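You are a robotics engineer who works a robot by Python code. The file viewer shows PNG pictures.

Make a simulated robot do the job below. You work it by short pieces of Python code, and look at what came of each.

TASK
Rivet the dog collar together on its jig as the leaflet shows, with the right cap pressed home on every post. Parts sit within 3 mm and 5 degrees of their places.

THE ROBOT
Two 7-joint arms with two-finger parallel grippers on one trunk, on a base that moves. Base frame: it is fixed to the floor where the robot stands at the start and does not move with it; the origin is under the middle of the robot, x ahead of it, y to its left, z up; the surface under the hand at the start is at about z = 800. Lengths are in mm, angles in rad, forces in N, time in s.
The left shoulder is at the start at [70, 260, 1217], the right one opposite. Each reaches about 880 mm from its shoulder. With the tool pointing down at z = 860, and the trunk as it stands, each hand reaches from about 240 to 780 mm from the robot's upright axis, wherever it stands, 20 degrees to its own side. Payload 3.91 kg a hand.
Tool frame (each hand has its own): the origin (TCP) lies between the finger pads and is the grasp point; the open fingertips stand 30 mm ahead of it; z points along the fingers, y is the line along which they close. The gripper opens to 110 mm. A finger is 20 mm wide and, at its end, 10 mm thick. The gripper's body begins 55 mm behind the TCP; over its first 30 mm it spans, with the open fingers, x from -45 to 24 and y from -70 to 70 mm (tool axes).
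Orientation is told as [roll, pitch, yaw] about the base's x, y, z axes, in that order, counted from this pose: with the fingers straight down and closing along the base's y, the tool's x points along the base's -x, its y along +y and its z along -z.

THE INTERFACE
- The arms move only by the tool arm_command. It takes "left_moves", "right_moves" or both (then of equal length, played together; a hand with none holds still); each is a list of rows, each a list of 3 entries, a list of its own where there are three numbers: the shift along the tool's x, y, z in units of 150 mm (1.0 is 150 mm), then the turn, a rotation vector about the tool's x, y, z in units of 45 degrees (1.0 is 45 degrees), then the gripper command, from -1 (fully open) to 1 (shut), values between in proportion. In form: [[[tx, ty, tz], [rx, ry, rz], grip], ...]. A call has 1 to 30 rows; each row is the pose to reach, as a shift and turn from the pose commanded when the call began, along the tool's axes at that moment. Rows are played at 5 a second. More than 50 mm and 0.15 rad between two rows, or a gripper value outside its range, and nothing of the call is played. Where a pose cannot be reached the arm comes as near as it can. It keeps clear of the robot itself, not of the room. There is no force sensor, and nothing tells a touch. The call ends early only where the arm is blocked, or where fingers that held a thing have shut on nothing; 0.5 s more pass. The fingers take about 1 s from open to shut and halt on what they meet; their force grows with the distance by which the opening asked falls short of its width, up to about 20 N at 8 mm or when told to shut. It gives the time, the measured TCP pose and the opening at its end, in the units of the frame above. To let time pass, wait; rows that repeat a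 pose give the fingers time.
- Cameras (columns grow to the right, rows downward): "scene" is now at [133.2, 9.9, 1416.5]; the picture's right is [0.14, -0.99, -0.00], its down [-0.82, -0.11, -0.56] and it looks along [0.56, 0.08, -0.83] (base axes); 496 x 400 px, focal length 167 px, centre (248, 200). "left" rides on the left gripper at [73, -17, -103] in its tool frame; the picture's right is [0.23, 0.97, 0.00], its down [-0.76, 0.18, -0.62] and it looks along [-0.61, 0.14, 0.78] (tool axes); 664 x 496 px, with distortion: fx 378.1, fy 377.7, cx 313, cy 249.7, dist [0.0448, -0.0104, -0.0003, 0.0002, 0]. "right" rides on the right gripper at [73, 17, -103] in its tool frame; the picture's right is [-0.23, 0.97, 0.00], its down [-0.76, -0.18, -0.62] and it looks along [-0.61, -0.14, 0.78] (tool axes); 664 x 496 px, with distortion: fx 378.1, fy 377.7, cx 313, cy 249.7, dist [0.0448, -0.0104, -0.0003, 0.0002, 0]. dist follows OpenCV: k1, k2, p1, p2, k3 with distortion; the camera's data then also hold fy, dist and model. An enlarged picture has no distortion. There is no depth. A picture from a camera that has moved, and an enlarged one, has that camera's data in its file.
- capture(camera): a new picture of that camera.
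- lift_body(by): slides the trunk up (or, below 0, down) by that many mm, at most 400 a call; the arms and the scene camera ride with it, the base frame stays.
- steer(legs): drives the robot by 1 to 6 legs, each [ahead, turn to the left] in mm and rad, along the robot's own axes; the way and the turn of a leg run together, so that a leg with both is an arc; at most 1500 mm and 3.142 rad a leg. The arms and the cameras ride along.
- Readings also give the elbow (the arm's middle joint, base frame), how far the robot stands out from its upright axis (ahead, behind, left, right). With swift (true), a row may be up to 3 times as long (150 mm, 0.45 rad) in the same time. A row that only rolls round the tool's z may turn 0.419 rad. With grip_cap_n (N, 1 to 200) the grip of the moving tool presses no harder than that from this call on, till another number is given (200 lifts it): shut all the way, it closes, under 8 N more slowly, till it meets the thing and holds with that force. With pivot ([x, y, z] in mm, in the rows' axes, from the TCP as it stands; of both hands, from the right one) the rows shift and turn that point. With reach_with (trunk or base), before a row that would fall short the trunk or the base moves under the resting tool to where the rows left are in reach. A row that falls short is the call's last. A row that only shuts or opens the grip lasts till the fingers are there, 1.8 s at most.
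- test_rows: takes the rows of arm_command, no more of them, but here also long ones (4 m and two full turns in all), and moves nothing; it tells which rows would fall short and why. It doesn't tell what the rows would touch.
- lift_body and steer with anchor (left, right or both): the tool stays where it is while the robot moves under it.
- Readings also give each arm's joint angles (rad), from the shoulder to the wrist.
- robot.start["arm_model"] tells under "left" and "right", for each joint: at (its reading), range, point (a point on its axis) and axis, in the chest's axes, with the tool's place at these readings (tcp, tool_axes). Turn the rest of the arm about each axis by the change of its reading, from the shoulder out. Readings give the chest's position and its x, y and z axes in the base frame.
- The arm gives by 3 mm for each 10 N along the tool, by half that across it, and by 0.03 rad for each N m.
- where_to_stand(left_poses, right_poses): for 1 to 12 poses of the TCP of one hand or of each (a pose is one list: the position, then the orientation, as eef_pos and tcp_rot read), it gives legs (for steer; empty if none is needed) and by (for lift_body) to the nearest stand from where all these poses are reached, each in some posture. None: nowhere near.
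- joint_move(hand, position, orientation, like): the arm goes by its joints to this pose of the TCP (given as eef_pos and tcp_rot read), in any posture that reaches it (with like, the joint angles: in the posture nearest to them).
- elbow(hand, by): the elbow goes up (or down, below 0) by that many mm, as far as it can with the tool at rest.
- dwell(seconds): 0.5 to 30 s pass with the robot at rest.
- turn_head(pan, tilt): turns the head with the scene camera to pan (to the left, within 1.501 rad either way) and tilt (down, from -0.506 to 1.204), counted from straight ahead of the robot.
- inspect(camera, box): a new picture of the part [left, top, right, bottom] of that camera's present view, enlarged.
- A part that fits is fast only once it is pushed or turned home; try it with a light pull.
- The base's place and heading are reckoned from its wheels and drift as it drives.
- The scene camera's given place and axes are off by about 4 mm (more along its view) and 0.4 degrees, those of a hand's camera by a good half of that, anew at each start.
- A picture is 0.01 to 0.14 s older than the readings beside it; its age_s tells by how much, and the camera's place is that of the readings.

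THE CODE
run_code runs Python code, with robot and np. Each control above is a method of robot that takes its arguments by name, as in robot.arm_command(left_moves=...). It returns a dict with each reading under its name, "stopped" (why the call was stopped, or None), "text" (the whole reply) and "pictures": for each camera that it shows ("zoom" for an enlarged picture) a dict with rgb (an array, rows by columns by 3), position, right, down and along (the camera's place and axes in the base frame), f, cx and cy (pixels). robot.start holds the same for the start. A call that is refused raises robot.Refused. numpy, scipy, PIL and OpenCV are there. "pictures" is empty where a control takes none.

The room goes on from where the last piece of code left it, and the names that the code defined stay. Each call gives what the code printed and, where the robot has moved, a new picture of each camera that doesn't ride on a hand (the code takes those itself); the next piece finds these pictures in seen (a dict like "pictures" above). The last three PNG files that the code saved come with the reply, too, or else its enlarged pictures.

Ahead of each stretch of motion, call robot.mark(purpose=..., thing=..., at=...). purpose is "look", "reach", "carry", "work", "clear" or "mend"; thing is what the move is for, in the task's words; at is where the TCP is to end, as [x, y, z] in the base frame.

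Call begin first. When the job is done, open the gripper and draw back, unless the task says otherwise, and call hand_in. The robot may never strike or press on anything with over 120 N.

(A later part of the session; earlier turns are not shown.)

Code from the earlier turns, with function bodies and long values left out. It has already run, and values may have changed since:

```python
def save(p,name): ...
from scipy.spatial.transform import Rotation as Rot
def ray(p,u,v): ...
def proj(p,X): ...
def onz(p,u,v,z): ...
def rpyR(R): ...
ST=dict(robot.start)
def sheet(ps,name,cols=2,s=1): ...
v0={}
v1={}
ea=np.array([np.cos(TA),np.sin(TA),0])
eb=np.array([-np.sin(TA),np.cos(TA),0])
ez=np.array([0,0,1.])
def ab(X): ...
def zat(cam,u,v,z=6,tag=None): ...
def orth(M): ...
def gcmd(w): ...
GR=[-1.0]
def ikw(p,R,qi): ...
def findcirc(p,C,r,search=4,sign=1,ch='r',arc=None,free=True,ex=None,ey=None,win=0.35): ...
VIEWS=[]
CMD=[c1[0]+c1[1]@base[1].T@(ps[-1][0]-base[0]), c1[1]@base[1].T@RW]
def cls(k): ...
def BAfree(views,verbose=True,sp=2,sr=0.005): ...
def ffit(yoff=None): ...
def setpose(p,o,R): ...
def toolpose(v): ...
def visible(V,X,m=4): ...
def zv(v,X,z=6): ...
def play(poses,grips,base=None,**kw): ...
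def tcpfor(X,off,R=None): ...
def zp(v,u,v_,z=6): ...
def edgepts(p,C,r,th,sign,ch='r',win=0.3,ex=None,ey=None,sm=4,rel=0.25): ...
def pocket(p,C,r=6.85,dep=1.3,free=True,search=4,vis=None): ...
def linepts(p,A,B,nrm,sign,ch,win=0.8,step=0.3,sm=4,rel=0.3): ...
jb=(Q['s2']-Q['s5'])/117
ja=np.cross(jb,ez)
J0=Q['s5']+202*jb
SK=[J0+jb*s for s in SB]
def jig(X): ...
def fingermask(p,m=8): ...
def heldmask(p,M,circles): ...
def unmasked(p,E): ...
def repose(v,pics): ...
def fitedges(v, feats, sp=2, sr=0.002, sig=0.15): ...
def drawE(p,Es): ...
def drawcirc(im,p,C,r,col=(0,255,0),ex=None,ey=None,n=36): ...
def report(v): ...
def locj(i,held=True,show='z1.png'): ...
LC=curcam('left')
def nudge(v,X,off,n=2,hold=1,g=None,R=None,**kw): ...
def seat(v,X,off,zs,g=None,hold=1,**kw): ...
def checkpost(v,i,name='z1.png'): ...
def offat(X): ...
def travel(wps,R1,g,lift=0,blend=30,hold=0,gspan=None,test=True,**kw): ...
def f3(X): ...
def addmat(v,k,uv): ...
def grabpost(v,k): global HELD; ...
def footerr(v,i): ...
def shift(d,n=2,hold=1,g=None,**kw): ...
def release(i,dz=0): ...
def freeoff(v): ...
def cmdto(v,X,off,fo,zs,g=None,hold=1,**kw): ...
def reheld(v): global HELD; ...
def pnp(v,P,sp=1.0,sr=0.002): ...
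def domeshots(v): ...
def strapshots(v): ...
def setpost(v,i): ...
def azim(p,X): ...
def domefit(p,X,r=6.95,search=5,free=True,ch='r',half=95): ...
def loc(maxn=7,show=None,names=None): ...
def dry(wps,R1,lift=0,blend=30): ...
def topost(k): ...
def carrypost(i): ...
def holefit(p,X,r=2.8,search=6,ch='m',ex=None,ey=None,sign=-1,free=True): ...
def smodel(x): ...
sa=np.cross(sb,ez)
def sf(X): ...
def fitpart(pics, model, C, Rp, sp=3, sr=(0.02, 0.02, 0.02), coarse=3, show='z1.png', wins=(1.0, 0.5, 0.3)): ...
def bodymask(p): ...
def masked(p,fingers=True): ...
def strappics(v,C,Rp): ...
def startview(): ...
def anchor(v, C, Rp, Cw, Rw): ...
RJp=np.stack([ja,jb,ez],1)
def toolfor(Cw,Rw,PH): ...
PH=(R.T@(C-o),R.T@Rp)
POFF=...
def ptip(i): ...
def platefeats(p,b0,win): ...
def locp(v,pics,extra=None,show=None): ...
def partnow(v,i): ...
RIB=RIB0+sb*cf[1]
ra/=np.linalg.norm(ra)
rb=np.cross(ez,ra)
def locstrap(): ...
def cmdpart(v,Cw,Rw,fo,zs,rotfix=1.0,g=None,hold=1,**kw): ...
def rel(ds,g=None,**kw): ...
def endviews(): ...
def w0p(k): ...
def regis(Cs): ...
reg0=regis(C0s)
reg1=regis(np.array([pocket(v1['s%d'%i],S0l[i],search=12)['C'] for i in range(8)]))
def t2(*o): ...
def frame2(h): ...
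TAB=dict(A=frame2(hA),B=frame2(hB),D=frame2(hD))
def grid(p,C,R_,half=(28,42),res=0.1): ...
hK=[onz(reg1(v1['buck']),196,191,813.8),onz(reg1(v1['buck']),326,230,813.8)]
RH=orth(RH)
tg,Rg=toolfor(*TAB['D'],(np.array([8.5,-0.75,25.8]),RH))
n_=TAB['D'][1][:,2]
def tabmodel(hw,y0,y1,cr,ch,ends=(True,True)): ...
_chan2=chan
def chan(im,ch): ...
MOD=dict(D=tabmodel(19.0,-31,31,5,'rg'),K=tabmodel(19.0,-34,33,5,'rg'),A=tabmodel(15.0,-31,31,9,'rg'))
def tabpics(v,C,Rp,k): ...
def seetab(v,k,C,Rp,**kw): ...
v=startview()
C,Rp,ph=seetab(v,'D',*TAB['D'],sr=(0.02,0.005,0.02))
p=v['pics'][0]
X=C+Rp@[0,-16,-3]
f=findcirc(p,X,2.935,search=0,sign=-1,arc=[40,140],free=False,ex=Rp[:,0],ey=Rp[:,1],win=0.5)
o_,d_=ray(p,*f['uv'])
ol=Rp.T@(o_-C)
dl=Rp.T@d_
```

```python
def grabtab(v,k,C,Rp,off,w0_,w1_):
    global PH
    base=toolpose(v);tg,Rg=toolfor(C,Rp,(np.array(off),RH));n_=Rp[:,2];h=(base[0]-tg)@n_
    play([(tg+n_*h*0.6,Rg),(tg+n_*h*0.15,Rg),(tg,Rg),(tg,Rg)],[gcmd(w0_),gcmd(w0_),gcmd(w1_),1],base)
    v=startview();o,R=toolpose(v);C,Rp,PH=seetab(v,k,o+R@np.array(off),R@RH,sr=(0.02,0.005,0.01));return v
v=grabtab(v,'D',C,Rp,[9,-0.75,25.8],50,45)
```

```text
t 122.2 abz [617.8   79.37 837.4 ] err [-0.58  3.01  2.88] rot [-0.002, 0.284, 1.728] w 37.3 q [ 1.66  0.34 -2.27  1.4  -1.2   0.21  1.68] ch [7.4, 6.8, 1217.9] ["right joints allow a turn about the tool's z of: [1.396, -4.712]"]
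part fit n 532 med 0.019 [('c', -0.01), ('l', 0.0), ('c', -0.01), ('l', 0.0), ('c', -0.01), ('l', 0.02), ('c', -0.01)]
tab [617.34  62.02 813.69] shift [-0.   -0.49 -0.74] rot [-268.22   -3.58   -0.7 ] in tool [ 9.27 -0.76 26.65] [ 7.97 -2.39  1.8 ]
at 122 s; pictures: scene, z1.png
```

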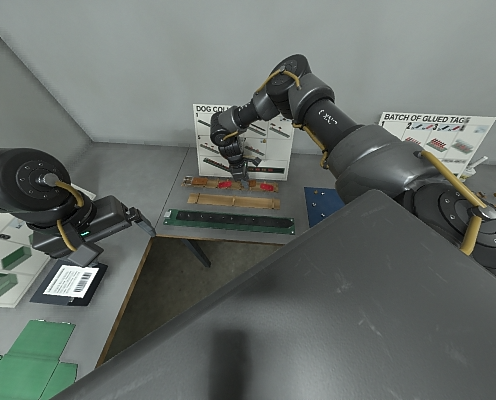

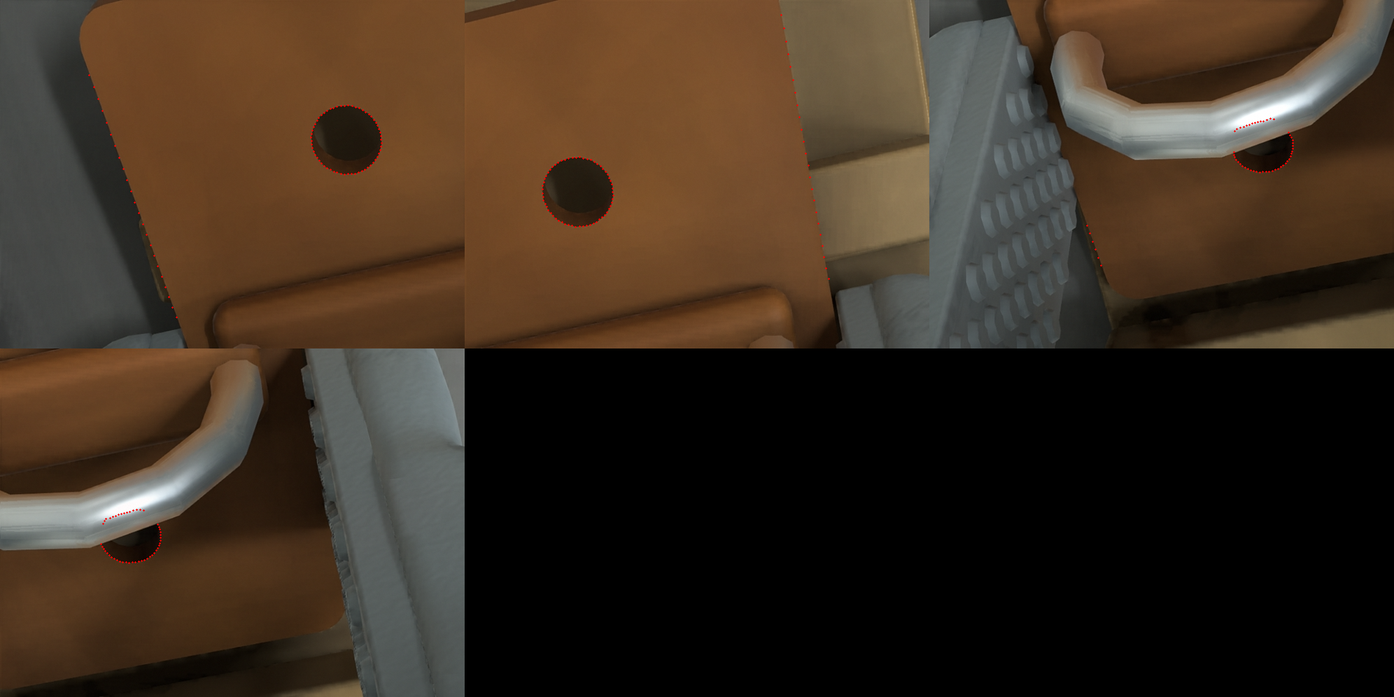

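```python
vs=VIEWS[-3]
for p,i in zip(vs['pics'][:3],(6,5,4)):
    f=findcirc(p,ptip(i),1.14,search=1.5,ch='m');d=f['C']-SK[i];POFF[i]=(d@ja,d@jb);print(i,np.round(POFF[i],2),f['r'],f['q'])
def pairframe(i):
    A,B=ptip(i),ptip(i+1);y=(A-B)/np.linalg.norm(A-B);return (A+B)/2-ez*11.8,np.stack([np.cross(y,ez),y,ez],1)
def loctab(k,i,tips=(),rib=True,held=True):
    global PH
    v=startview();o,R=toolpose(v);b0=jig(o)[1]
    pics=[masked(zv(v,J0+ja*a_+jb*(b0+b_)-ez*15)) for a_,b_ in [(32,-45),(-32,-45),(32,-18),(-32,-18),(30,55)]]
    pr=zv(v,RIB-sa*8) if rib else None;pt={j:zv(v,ptip(j)) for j in tips}
    def extra(v):
        out=[]
        repose(v,list(pt.values())+([pr] if rib else []))
        if rib: out.append(('l',linepts(pr,RIB-ra*22,RIB+ra*20,rb,-1,'r',win=2),RIB,rb))
        for j,p in pt.items():
            f=findcirc(p,ptip(j),1.14,search=3,ch='m')
            if f and f['q']>0.7: out.append(('l',np.repeat(f['C'][None],30,0),ptip(j),jb));v['tip%d'%j]=f['C']-ptip(j)
        return out
    locp(v,pics,extra);o,R=toolpose(v)
    if held: C,Rp,PH=seetab(v,k,o+R@PH[0],R@PH[1],coarse=0,sr=(0.03,0.005,0.01),show=None)
    else: C,Rp,_=seetab(v,k,pairframe(i)[0]+ez*7,pairframe(i)[1],coarse=0,sr=(0.03,0.01,0.03),show=None,wins=(1.5,0.6,0.3))
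    Cw,Rw=pairframe(i);print('tab - posts',(C-Cw)@RJp,Rot.from_matrix(Rw.T@Rp).as_rotvec()*1000,{j:v.get('tip%d'%j) for j in tips})
    ims=[]
    for j,y in((i+1,-16),(i,16)):
        p=zv(v,C+Rp@[0,y,0]);im=np.clip(p['rgb'].astype(float)*1.6,0,255).astype(np.uint8);drawcirc(im,p,ptip(j),1.14,n=8);u,w=proj(p,C+Rp@[0,y,0]).astype(int);ims.append(im[max(w-110,0):w+110,u-110:u+110]);v['hp%d'%j]=p
    sheet(ims,'z1.png',s=2.5);v['e']=(C-Cw)@RJp;return v
Cw,Rw=pairframe(4);tg,Rg=toolfor(Cw+ez*19.5,Rw,PH);robot.mark(purpose='carry',thing='ring tab',at=f3(tg-ez*12))
o=toolpose(v)[0];dp=offat(tg)[0]
travel([CMD[0]-dp+ez*48-jb*7,tg+ez*20,tg],Rg,1,blend=20,hold=1,vmax=35,acc=8,rspan=(0.12,0.85))
v=loctab('D',4);save(v['V'],'z2.png')
```

```text
6 [ 0.42 -0.39] 1.1376820893084252 1.0
5 [ 0.4  -0.54] 1.1420123882835622 0.875
4 [ 0.4  -0.66] 1.139632115175798 0.975
t 125.1 abz [425.43 146.8  868.3 ] err [ 0.48  1.48 -1.38] rot [0.006, 0.015, 1.733] w 37.3 q [ 1.67  0.27 -2.04  2.02 -1.14 -0.09  2.35] ch [7.1, 7.2, 1217.5] ["right joints allow a turn about the tool's z of: [0.698, -5.411]"]
locj [   0.62 -175.03   47.19] [ 7.9 12.2  1.4] n 474 med 0.001 read-vis [1.36 0.82 0.58] cam-vis [-0.54 -0.39  0.88] cmd-vis [ 0.87 -0.66  1.95]
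part fit n 530 med 0.020 [('c', -0.02), ('l', -0.0), ('c', -0.01), ('l', 0.02), ('c', -0.02), ('l', -0.0), ('c', -0.01)]
tab [424.42 136.32 841.31] shift [-0.03 -0.05  0.12] rot [-5.2   5.02  0.01] in tool [ 9.32 -0.72 26.52] [4.61 0.15 1.66]
tab - posts [ 0.75  1.93 20.78] [-5.2   5.02 -0.06] {}
at 125 s; pictures: scene, z1.png, z2.png
```

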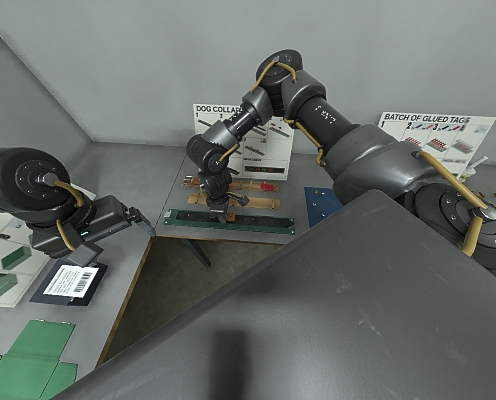

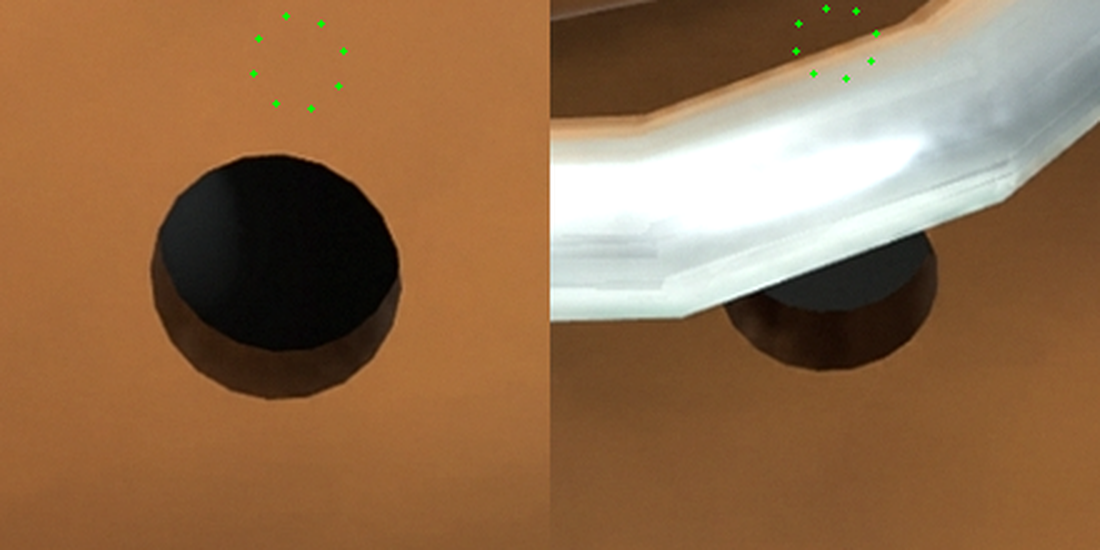

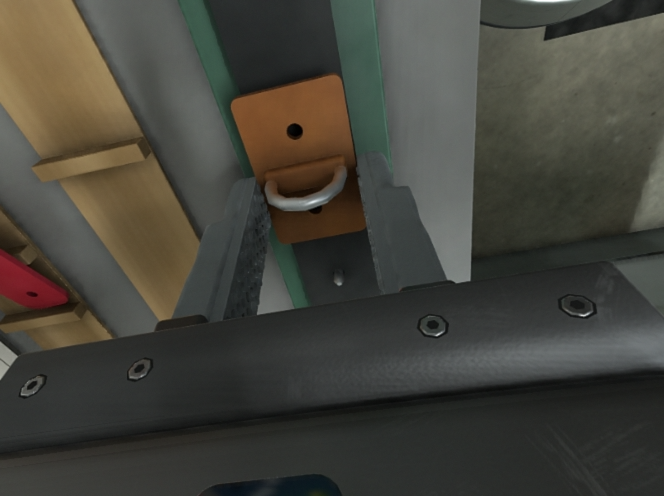

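```python
fo=0.7*(v['cmd'][0]-toolpose(v)[0])+0.3*offat(toolpose(v)[0])[0]
cmdpart(v,Cw,Rw,fo,[18.5,16.5],rotfix=0.6)
v=loctab('D',4)
```

```text
t 125.8 abz [423.7  142.84 864.7 ] err [-0.61 -1.   -1.02] rot [0.002, 0.014, 1.731] w 37.3 q [ 1.66  0.27 -2.04  2.03 -1.14 -0.11  2.35] ch [7.5, 6.9, 1217.5] ["right joints allow a turn about the tool's z of: [0.698, -5.411]"]
locj [  -0.29 -177.7    43.46] [ 0.66 11.36  1.15] n 478 med 0.016 read-vis [ 0.58 -0.48  0.7 ] cam-vis [-0.91  0.35 -0.34] cmd-vis [1.19 0.52 1.72]
part fit n 528 med 0.013 [('c', -0.02), ('l', 0.0), ('c', -0.01), ('l', 0.0), ('c', -0.02), ('l', -0.0), ('c', -0.01)]
tab [423.65 133.68 837.58] shift [-0. -0.  0.] rot [-4.16 -0.92 -0.32] in tool [ 9.33 -0.72 26.52] [4.8  1.44 1.52]
tab - posts [ 0.03 -0.73 17.05] [-4.16 -0.92 -0.38] {}
at 126 s; pictures: scene, z1.png
```

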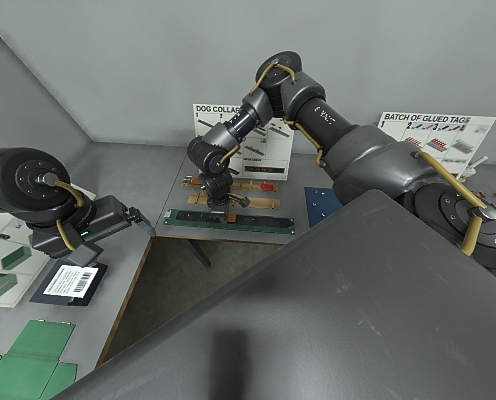

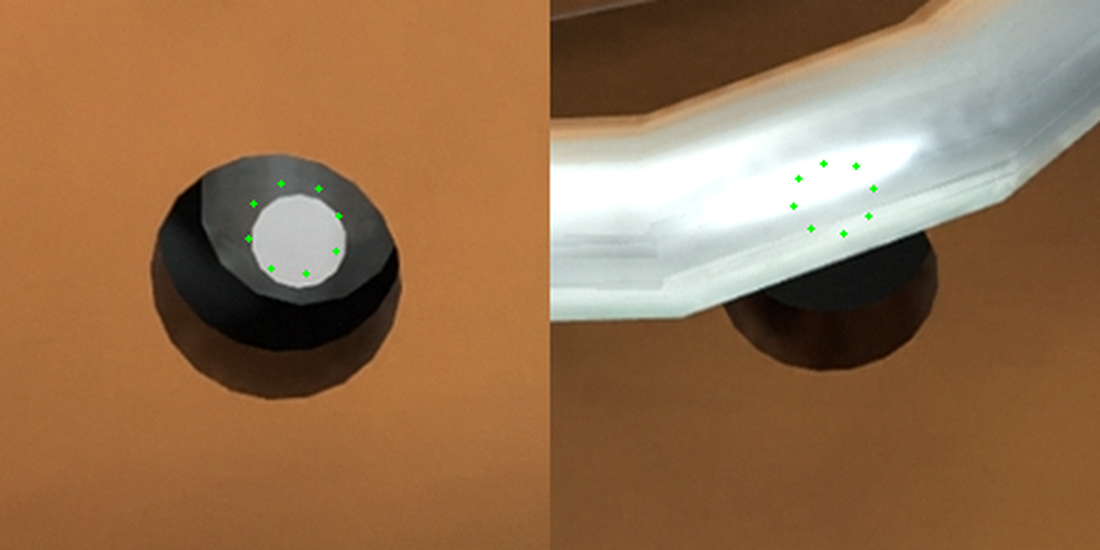

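```python
rel([(0,0.75,-0.8),(0,0.75,-2.8),(0,0.75,-5.2),(0,0.75,-7.5),(0,0.75,-9.0)])
v=loctab('D',4,tips=(5,));v['contact']=True
```

```text
t 127.1 abz [424.13 145.21 855.7 ] err [-0.19  0.61 -1.02] rot [0.001, 0.014, 1.731] w 37.3 q [ 1.64  0.27 -2.05  2.01 -1.13 -0.13  2.34] ch [6.1, 6.4, 1217.9] ["right joints allow a turn about the tool's z of: [0.698, -5.411]"]
locj [  -0.07 -177.27   34.68] [-4.92  7.64  1.88] n 469 med 0.020 read-vis [0.78 1.45 0.49] cam-vis [ 0.67  1.04 -0.35] cmd-vis [0.98 0.84 1.51]
part fit n 336 med 0.020 [('c', -0.01), ('l', 0.0), ('c', 0.0), ('l', -0.02), ('c', 0.0), ('l', 0.04), ('c', -0.04)]
tab [423.94 134.21 829.  ] shift [-0.09 -0.01  0.24] rot [11.28 -8.78  4.89] in tool [ 9.34 -0.63 26.29] [16.53 -0.85  5.91]
tab - posts [ 0.31 -0.2   8.47] [11.27 -8.78  4.83] {5: array([0.01, 0.05, 0.  ])}
at 127 s; pictures: scene, z1.png
```

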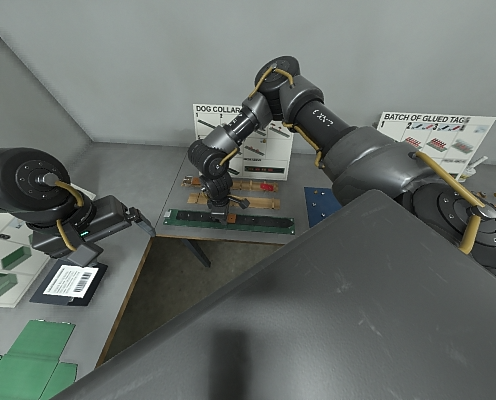

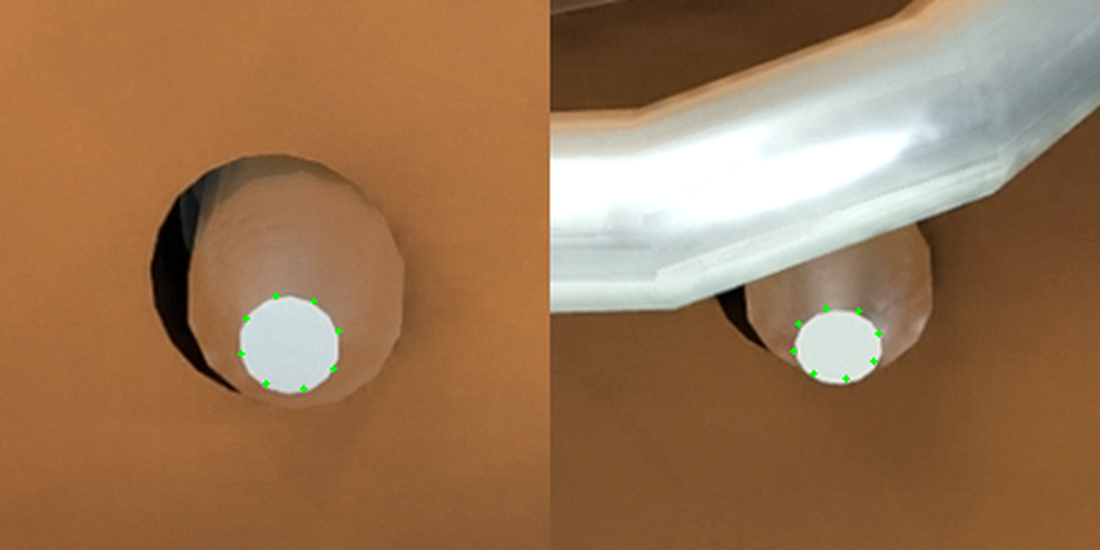

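```python
robot.mark(purpose='clear',thing='ring tab',at=f3(Cw+ez*85))
play([(CMD[0]-ez*0.8,CMD[1])]*2,[1,gcmd(54)])
v=loctab('D',4,tips=(5,4),held=False)
tgK,RgK=toolfor(*TAB['K'],(np.array([14,-0.75,25.5]),RH));print(ab(tgK))
print(dry([tgK+ez*55,tgK+ez*9],RgK,45,22));print(dry([tgK+ez*55,tgK-ez*2+eb*3+ea*3],RgK,45,22))
print(ikw(tgK+ez*9,RgK,np.array(ST['right_joint angles'])))
```

```text
t 128.1 abz [423.34 145.35 854.  ] err [-0.98  0.76 -1.92] rot [0.001, 0.014, 1.731] w 54.5 q [ 1.64  0.27 -2.05  2.01 -1.13 -0.13  2.34] ch [6.3, 6.8, 1217.7] ["right joints allow a turn about the tool's z of: [0.698, -5.411]"]
locj [  -0.24 -177.56   32.84] [-5.53  8.41  1.9 ] n 526 med 0.019 read-vis [0.17 1.88 0.63] cam-vis [0.38 1.1  0.21] cmd-vis [1.15 1.13 2.55]
part fit n 474 med 0.021 [('c', 0.01), ('l', 0.02), ('c', 0.0), ('l', 0.0), ('c', -0.05), ('l', -0.0), ('c', -0.05), ('l', -0.05)]
tab [423.69 133.83 828.21] shift [ 0.05 -0.59  0.68] rot [ 6.24 -2.4   6.23] in tool [ 9.41 -0.54 25.24] [12.26  6.14  7.26]
tab - posts [ 0.06 -0.58  7.68] [ 6.24 -2.4   6.17] {5: array([-0.2 , -0.02,  0.  ]), 4: array([-0.2 ,  0.05,  0.  ])}
[615.79 305.32 839.27]
(13, 'every row is in reach')
(13, 'every row is in reach')
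(array([ 1.51, -0.2 , -2.49,  0.46, -0.99,  0.74,  1.57]), np.float64(0.0036534450976669812))
at 128 s; pictures: scene, z1.png
```

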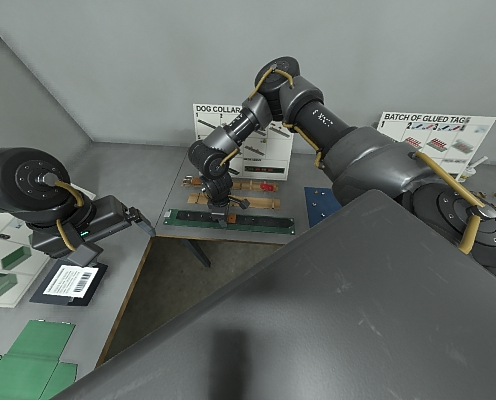

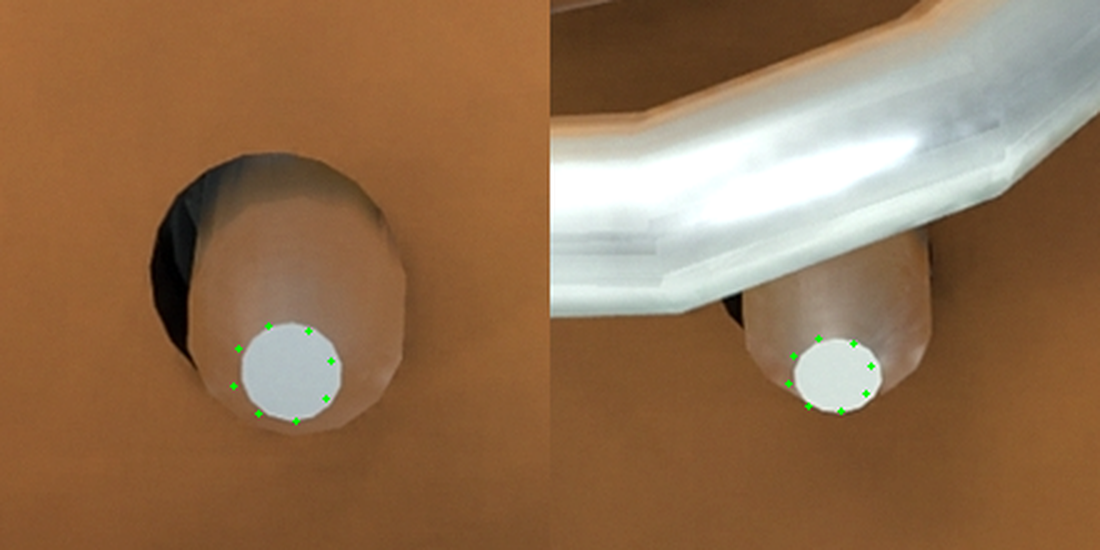

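```python
def seated(v,k,i,show='z1.png'):
    Cw,Rw=pairframe(i);hw=MOD[k]['lines'][0][0];L=31 if k!='K' else 34
    m=dict(holes=[],lines=MOD[k]['lines']+[(-hw+9,-L,hw-9,-L,0,-1,1,'r')])
    pics=v['pics']+[masked(zv(v,Cw+Rw@[0,-L,7]))]
    C,Rp=fitpart(pics,m,Cw+ez*7,Rw,coarse=0,sr=(0.03,0.003,0.03),wins=(0.8,0.4,0.25),show=show)
    print('seated?',(C-Cw)@RJp,Rot.from_matrix(Rw.T@Rp).as_rotvec()*1000)
seated(v,'D',4)
```

```text
part fit n 274 med 0.000 [('l', 0.0), ('l', -0.0), ('l', 0.0), ('l', 0.0), ('l', -0.0), ('l', 0.0), ('l', 0.0)]
seated? [ 0.08 -0.6   7.67] [-1.41 -0.24  4.52]
at 128 s; pictures: z1.png
```

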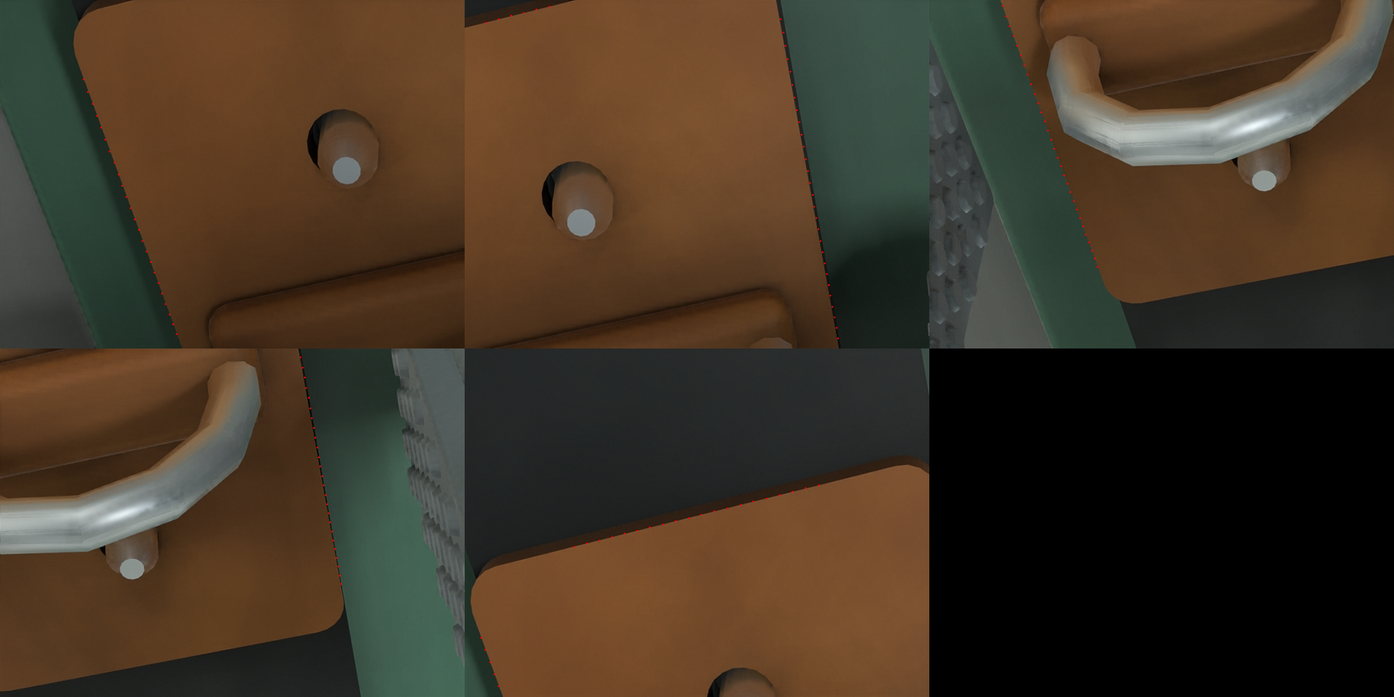

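```python
_chan3=chan
def chan(im,ch):
    if ch=='rgl': im=im.astype(np.float32); return im[...,0]-im[...,1]
    return _chan3(im,ch)
for ch in ['r','rgl']:
    MOD=dict(D=tabmodel(19.02,-31,31,5,ch),K=tabmodel(19.02,-34,33,5,ch),A=tabmodel(15.02,-31,31,9,ch));MOD['B']=MOD['A']
    seated(v,'D',4,None)
```

```text
part fit n 277 med 0.001 [('l', 0.0), ('l', -0.0), ('l', -0.0), ('l', 0.0), ('l', 0.0), ('l', 0.0), ('l', 0.0)]
seated? [ 0.19 -0.47  7.14] [-0.44 -0.29  4.15]
part fit n 276 med 0.000 [('l', -0.0), ('l', 0.0), ('l', -0.0), ('l', -0.0), ('l', -0.0), ('l', -0.0), ('l', -0.0)]
seated? [ 0.15 -0.47  7.29] [ 4.25 -0.02  5.74]
at 128 s; pictures: 714_zoom.png, 715_zoom.png
```

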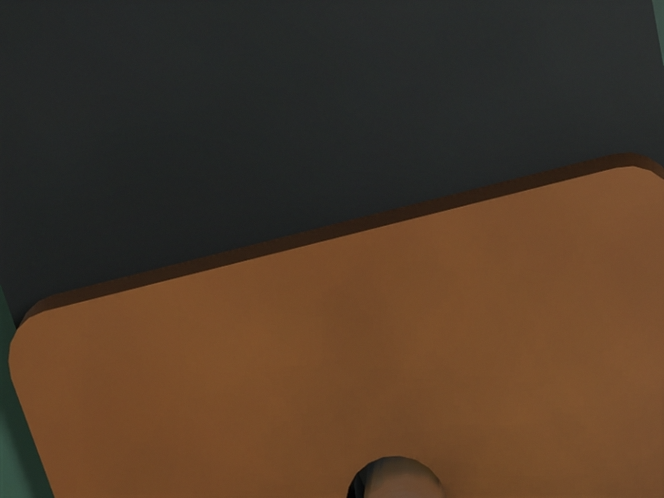

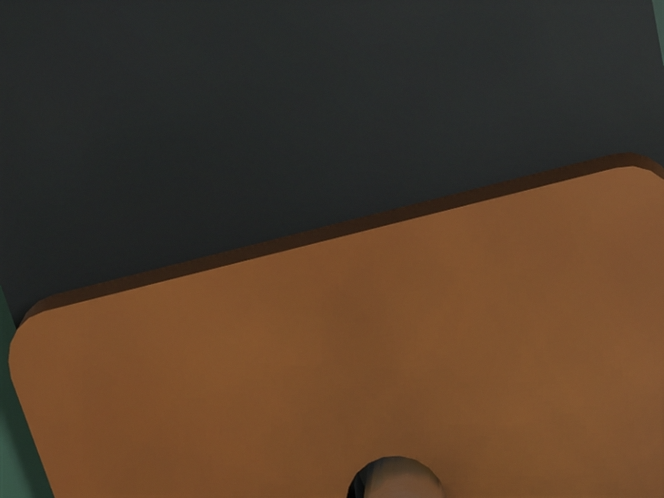

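```python
for j in (4,5): POFF[j]=(POFF[j][0]+v['tip%d'%j]@ja,POFF[j][1])
tg,Rg=toolfor(*TAB['K'],(np.array([15,-0.75,25.5]),RH))
robot.mark(purpose='reach',thing='buckle',at=f3(tg))
travel([tg+ez*55,tg+ez*9],Rg,gcmd(51),lift=50,blend=22,gspan=(0.3,0.6))
v=startview();C,Rp,ph=seetab(v,'K',*TAB['K'],sr=(0.02,0.005,0.02));save(v['V'],'z2.png')
```

```text
t 131.8 abz [616.88 306.77 849.1 ] err [-0.47 -0.7  -2.1 ] rot [0.005, 0.01, 1.726] w 51.1 q [ 1.53 -0.18 -2.4   0.52 -1.05  0.65  1.54] ch [6.4, 6.5, 1219.0] ["right joints allow a turn about the tool's z of: [1.571, -4.712]"]
part fit n 708 med 0.010 [('c', -0.01), ('l', -0.0), ('c', -0.01), ('l', -0.0), ('c', -0.01), ('l', 0.02), ('c', -0.01), ('l', 0.02)]
tab [615.45 291.98 813.49] shift [-0.68  0.74 -0.31] rot [-5.93  0.31 -0.92] in tool [14.39 -0.66 34.42] [-0.92 -5.8   8.19]
at 132 s; pictures: scene, z1.png, z2.png
```

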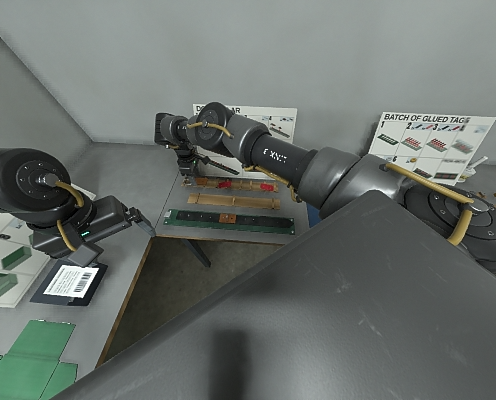

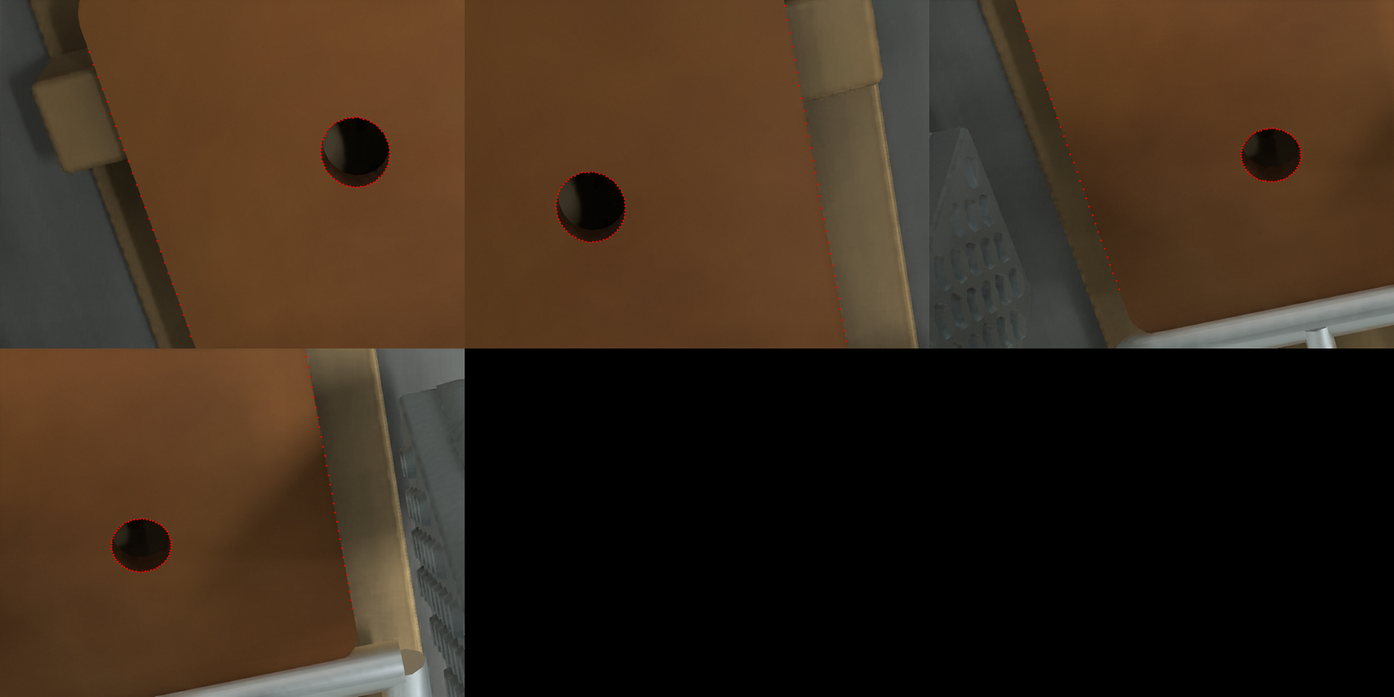

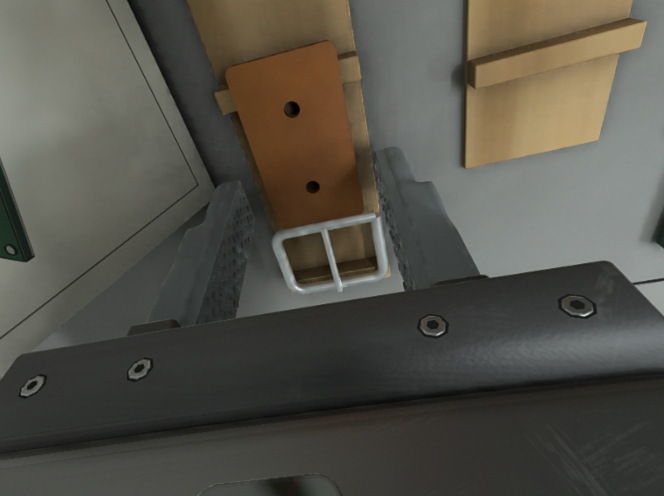

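```python
v=grabtab(v,'K',C,Rp,[17,-0.75,25.5],51,45)
assert 24<PH[0][2]<27 and 36<ST['right_gripper_width']<39
for j in range(4): POFF[j]=(0.3,-0.55)
POFF[7]=(0.4,-0.45)
Cw,Rw=pairframe(0);tg,Rg=toolfor(Cw+ez*18.5,Rw,PH);robot.mark(purpose='carry',thing='buckle',at=f3(tg-ez*11))
travel([tg+ez*20,tg],Rg,1,lift=47,blend=20,hold=1,vmax=35,acc=8)
v=loctab('K',0,rib=False);save(v['V'],'z2.png');sheet([zat('left',*proj(LC,SK[0]+jb*22+ez*10),z=4)],'z3.png',cols=1)
```

```text
t 133.5 abz [616.63 309.35 840.8 ] err [1.56 0.15 1.95] rot [0.002, 0.013, 1.729] w 37.7 q [ 1.5  -0.2  -2.46  0.47 -1.02  0.7   1.55] ch [6.0, 6.7, 1219.0] ["right joints allow a turn about the tool's z of: [1.571, -4.712]"]
part fit n 605 med 0.010 [('c', -0.01), ('l', 0.0), ('c', -0.01), ('l', 0.0), ('c', -0.01), ('l', 0.0), ('c', -0.01), ('l', 0.02)]
tab [616.79 291.84 815.08] shift [-0.05  0.57 -1.05] rot [-5.63  3.09 -5.22] in tool [16.42 -0.69 26.55] [ 2.48  0.94 -1.7 ]
t 136.8 abz [426.44 319.17 866.7 ] err [-1.42 -2.92 -1.87] rot [0.001, 0.011, 1.729] w 37.7 q [ 1.61 -0.11 -1.96  1.3  -1.21  0.14  2.07] ch [5.8, 6.3, 1213.1] ["right joints allow a turn about the tool's z of: [1.047, -5.411]"]
locj [-0.08 -0.99 45.58] [ 2.15  9.02 -1.59] n 277 med 0.001 read-vis [-0.27 -0.83  0.58] cam-vis [-1.19  0.05  0.2 ] cmd-vis [1.14 2.09 2.45]
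part fit n 572 med 0.010 [('c', -0.01), ('l', 0.0), ('c', -0.01), ('l', -0.0), ('c', -0.01), ('l', 0.02), ('c', -0.0), ('l', 0.02)]
tab [426.99 303.28 839.72] shift [-0.02 -0.05 -0.  ] rot [-4.69 -0.76 -6.76] in tool [16.47 -0.68 26.55] [ 1.93  0.11 -2.17]
tab - posts [ 0.22 -1.15 19.18] [-4.69 -0.76 -6.76] {}
at 137 s; pictures: scene, z1.png, z2.png, z3.png
```

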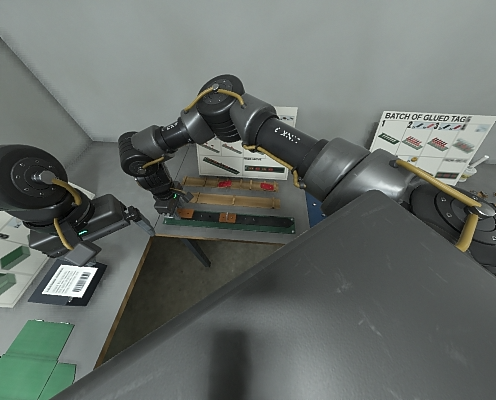

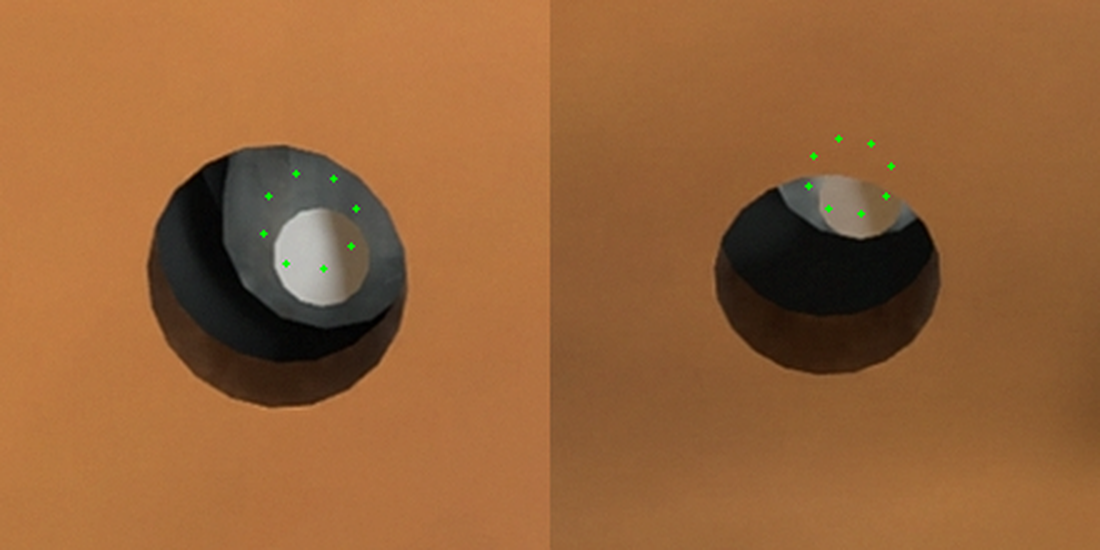

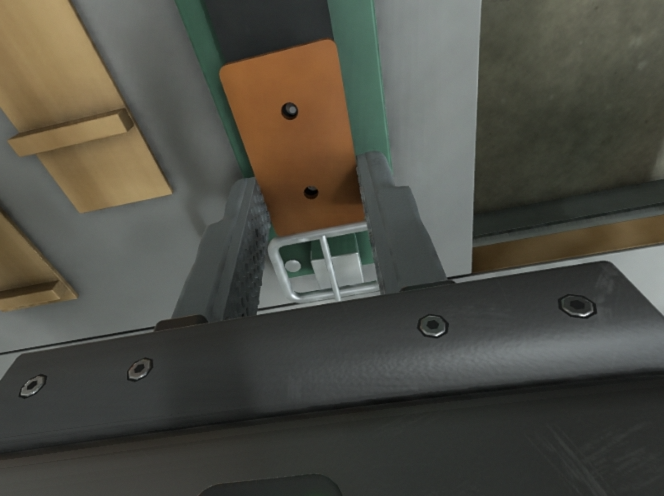

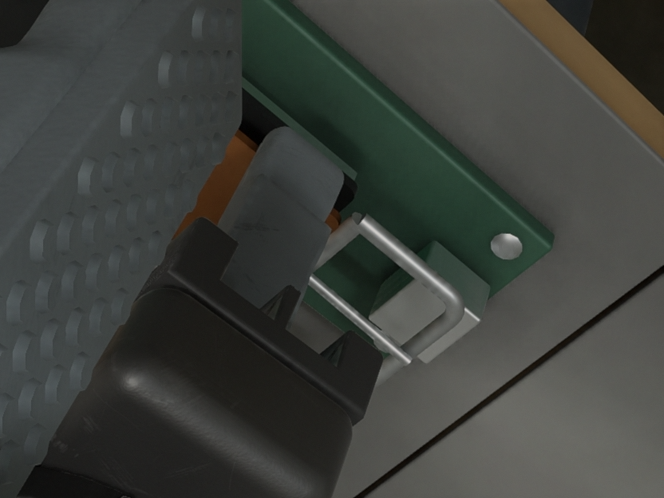

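```python
def rel(ds,g=None,yaw=0,**kw):
    R=Rot.from_euler('z',yaw).as_matrix()@CMD[1]
    ps=[(CMD[0]+d[0]*ja+d[1]*jb+d[2]*ez,R) for d in ds];return play(ps,GR[0] if g is None else g,**kw)
rel([(-0.35,1.7,-1.0),(-0.35,1.7,-2.7)],yaw=0.005)
v=loctab('K',0,tips=(1,),rib=False)
```

```text
t 137.5 abz [426.46 322.63 862.6 ] err [-1.08 -1.17 -3.27] rot [0.0, 0.012, 1.736] w 37.7 q [ 1.6  -0.12 -1.97  1.28 -1.2   0.14  2.05] ch [5.8, 6.5, 1213.1] ["right joints allow a turn about the tool's z of: [1.047, -5.411]"]
locj [-0.46  1.8  42.  ] [2.4  9.74 6.91] n 265 med 0.003 read-vis [ 0.07 -0.17  0.07] cam-vis [-0.04 -0.07  0.47] cmd-vis [1.16 1.   3.33]
part fit n 557 med 0.010 [('c', -0.01), ('l', 0.0), ('c', -0.01), ('l', -0.0), ('c', -0.01), ('l', 0.0), ('c', -0.01), ('l', 0.02)]
tab [426.79 306.05 836.16] shift [ 0.   -0.    0.01] rot [-5.16 -0.18  1.72] in tool [16.48 -0.68 26.54] [ 2.18  0.46 -2.19]
tab - posts [-0.03  1.62 15.62] [-5.16 -0.18  1.72] {1: None}
at 138 s; pictures: scene, z1.png
```

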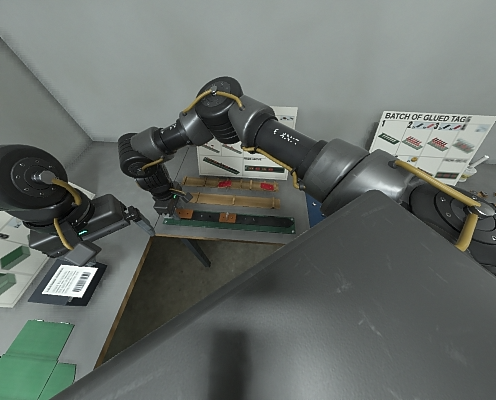

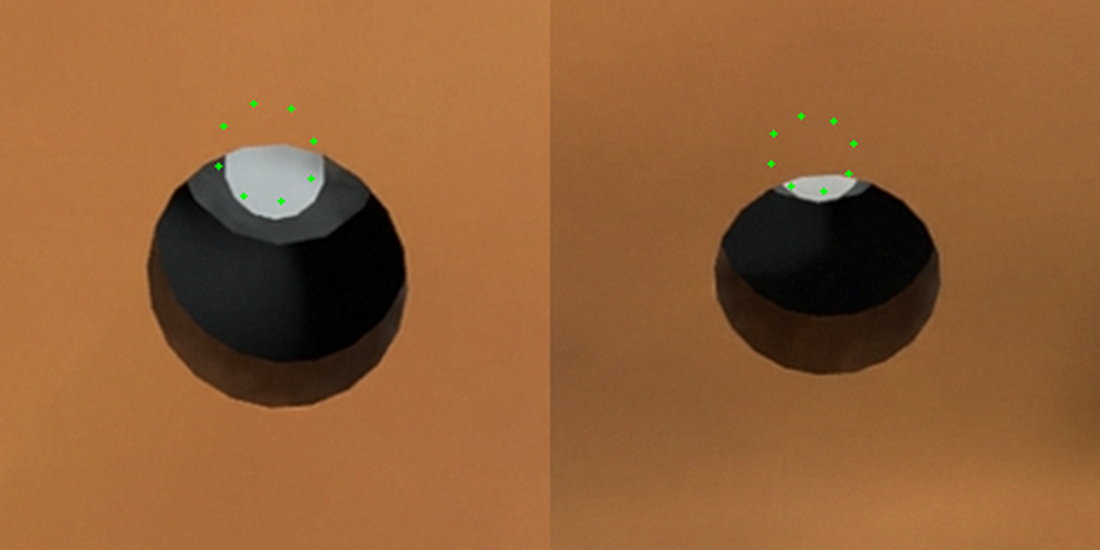

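```python
POFF[0]=(0.1,-0.6);POFF[1]=(0.2,-0.55)
rel([(-0.1,-0.9,0),(-0.1,-0.9,-0.5),(-0.1,-0.9,-2.3),(-0.1,-0.9,-4.8),(-0.1,-0.9,-7.6)])
v=loctab('K',0,tips=(1,0),rib=False);v['contact']=True
```

```text
t 138.8 abz [427.5  320.51 855.  ] err [ 0.07 -2.39 -3.27] rot [0.0, 0.012, 1.736] w 37.7 q [ 1.59 -0.12 -1.97  1.28 -1.2   0.13  2.05] ch [5.8, 6.4, 1213.1] ["right joints allow a turn about the tool's z of: [1.047, -5.411]"]
locj [-0.6  -0.32 34.86] [3.66 8.54 7.14] n 314 med 0.014 read-vis [ 1.29 -0.18 -0.39] cam-vis [ 0.12 -0.78 -0.38] cmd-vis [1.22 2.22 2.87]
part fit n 384 med 0.010 [('c', -0.01), ('l', -0.0), ('c', -0.0), ('l', -0.0), ('c', -0.01), ('l', -0.0), ('c', 0.0), ('l', 0.02)]
tab [426.58 303.98 829.  ] shift [0.   0.   0.01] rot [-4.74  1.28  1.89] in tool [16.48 -0.68 26.53] [ 1.41  0.66 -2.24]
tab - posts [-0.05 -0.44  8.47] [-4.74  1.28 -1.24] {1: array([0.23, 0.05, 0.  ]), 0: array([0.26, 0.03, 0.  ])}
at 139 s; pictures: scene, z1.png
```

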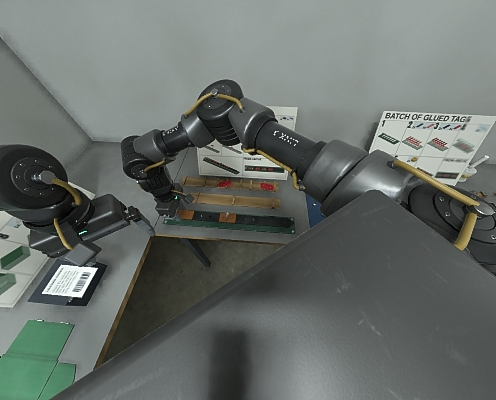

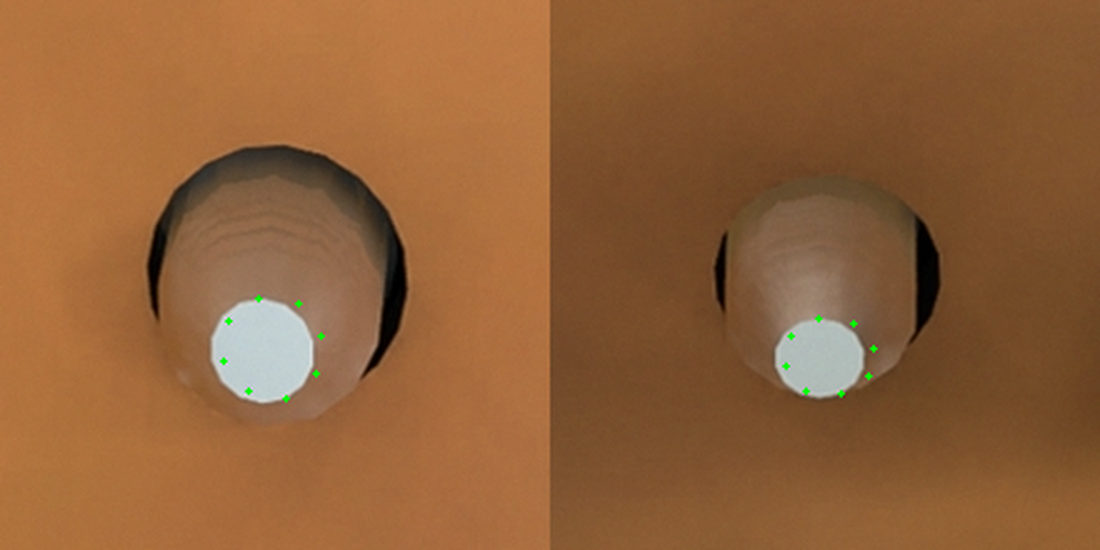

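```python
def droptab(k,i,thing,dz,w,rib):
    robot.mark(purpose='clear',thing=thing,at=f3(pairframe(i)[0]+ez*80))
    play([(CMD[0]-ez*dz,CMD[1])]*2,[1,gcmd(w)])
    v=loctab(k,i,tips=(i+1,i),held=False,rib=rib);seated(v,k,i,None)
    for j in (i,i+1):
        if v.get('tip%d'%j) is not None: POFF[j]=(POFF[j][0]+v['tip%d'%j]@ja,POFF[j][1]+v['tip%d'%j]@jb)
    save(v['V'],'z2.png');return v
v=droptab('K',0,'buckle',1.0,52,False);vK=v
vK['lm']=[zp(v,*uv) for uv in [(75,135),(130,195),(293,266)]]
sheet([zat('left',*proj(LC,SK[0]+jb*22+ez*10),z=4)],'z3.png',cols=1)
```

```text
t 139.8 abz [427.19 321.07 854.9 ] err [-0.23 -1.83 -2.37] rot [0.002, 0.012, 1.738] w 51.4 q [ 1.59 -0.12 -1.97  1.28 -1.19  0.13  2.05] ch [5.9, 6.4, 1213.1] ["right joints allow a turn about the tool's z of: [1.047, -5.411]"]
locj [-0.18 -0.59 33.08] [3.74 9.94 6.69] n 347 med 0.019 read-vis [0.57 0.67 1.29] cam-vis [-0.6   1.   -0.09] cmd-vis [0.8  2.5  3.66]
part fit n 471 med 0.011 [('c', -0.01), ('l', 0.0), ('c', -0.01), ('l', 0.0), ('c', -0.01), ('l', 0.0), ('c', -0.0), ('l', 0.02)]
tab [426.58 303.96 827.64] shift [-0.06 -0.46  0.1 ] rot [-7.46  0.33  2.56] in tool [16.18 -0.26 26.13] [ 0.08 -0.37 -1.12]
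tab - posts [-0.05 -0.46  7.1 ] [-7.46  0.34 -0.57] {1: array([0.29, 0.02, 0.  ]), 0: array([0.29, 0.07, 0.  ])}
part fit n 266 med 0.000 [('l', -0.0), ('l', -0.0), ('l', -0.0), ('l', -0.0), ('l', -0.02), ('l', -0.0)]
seated? [-0.06 -0.43  7.13] [-1.87  0.01  0.27]
at 140 s; pictures: scene, z1.png, z2.png, z3.png
```

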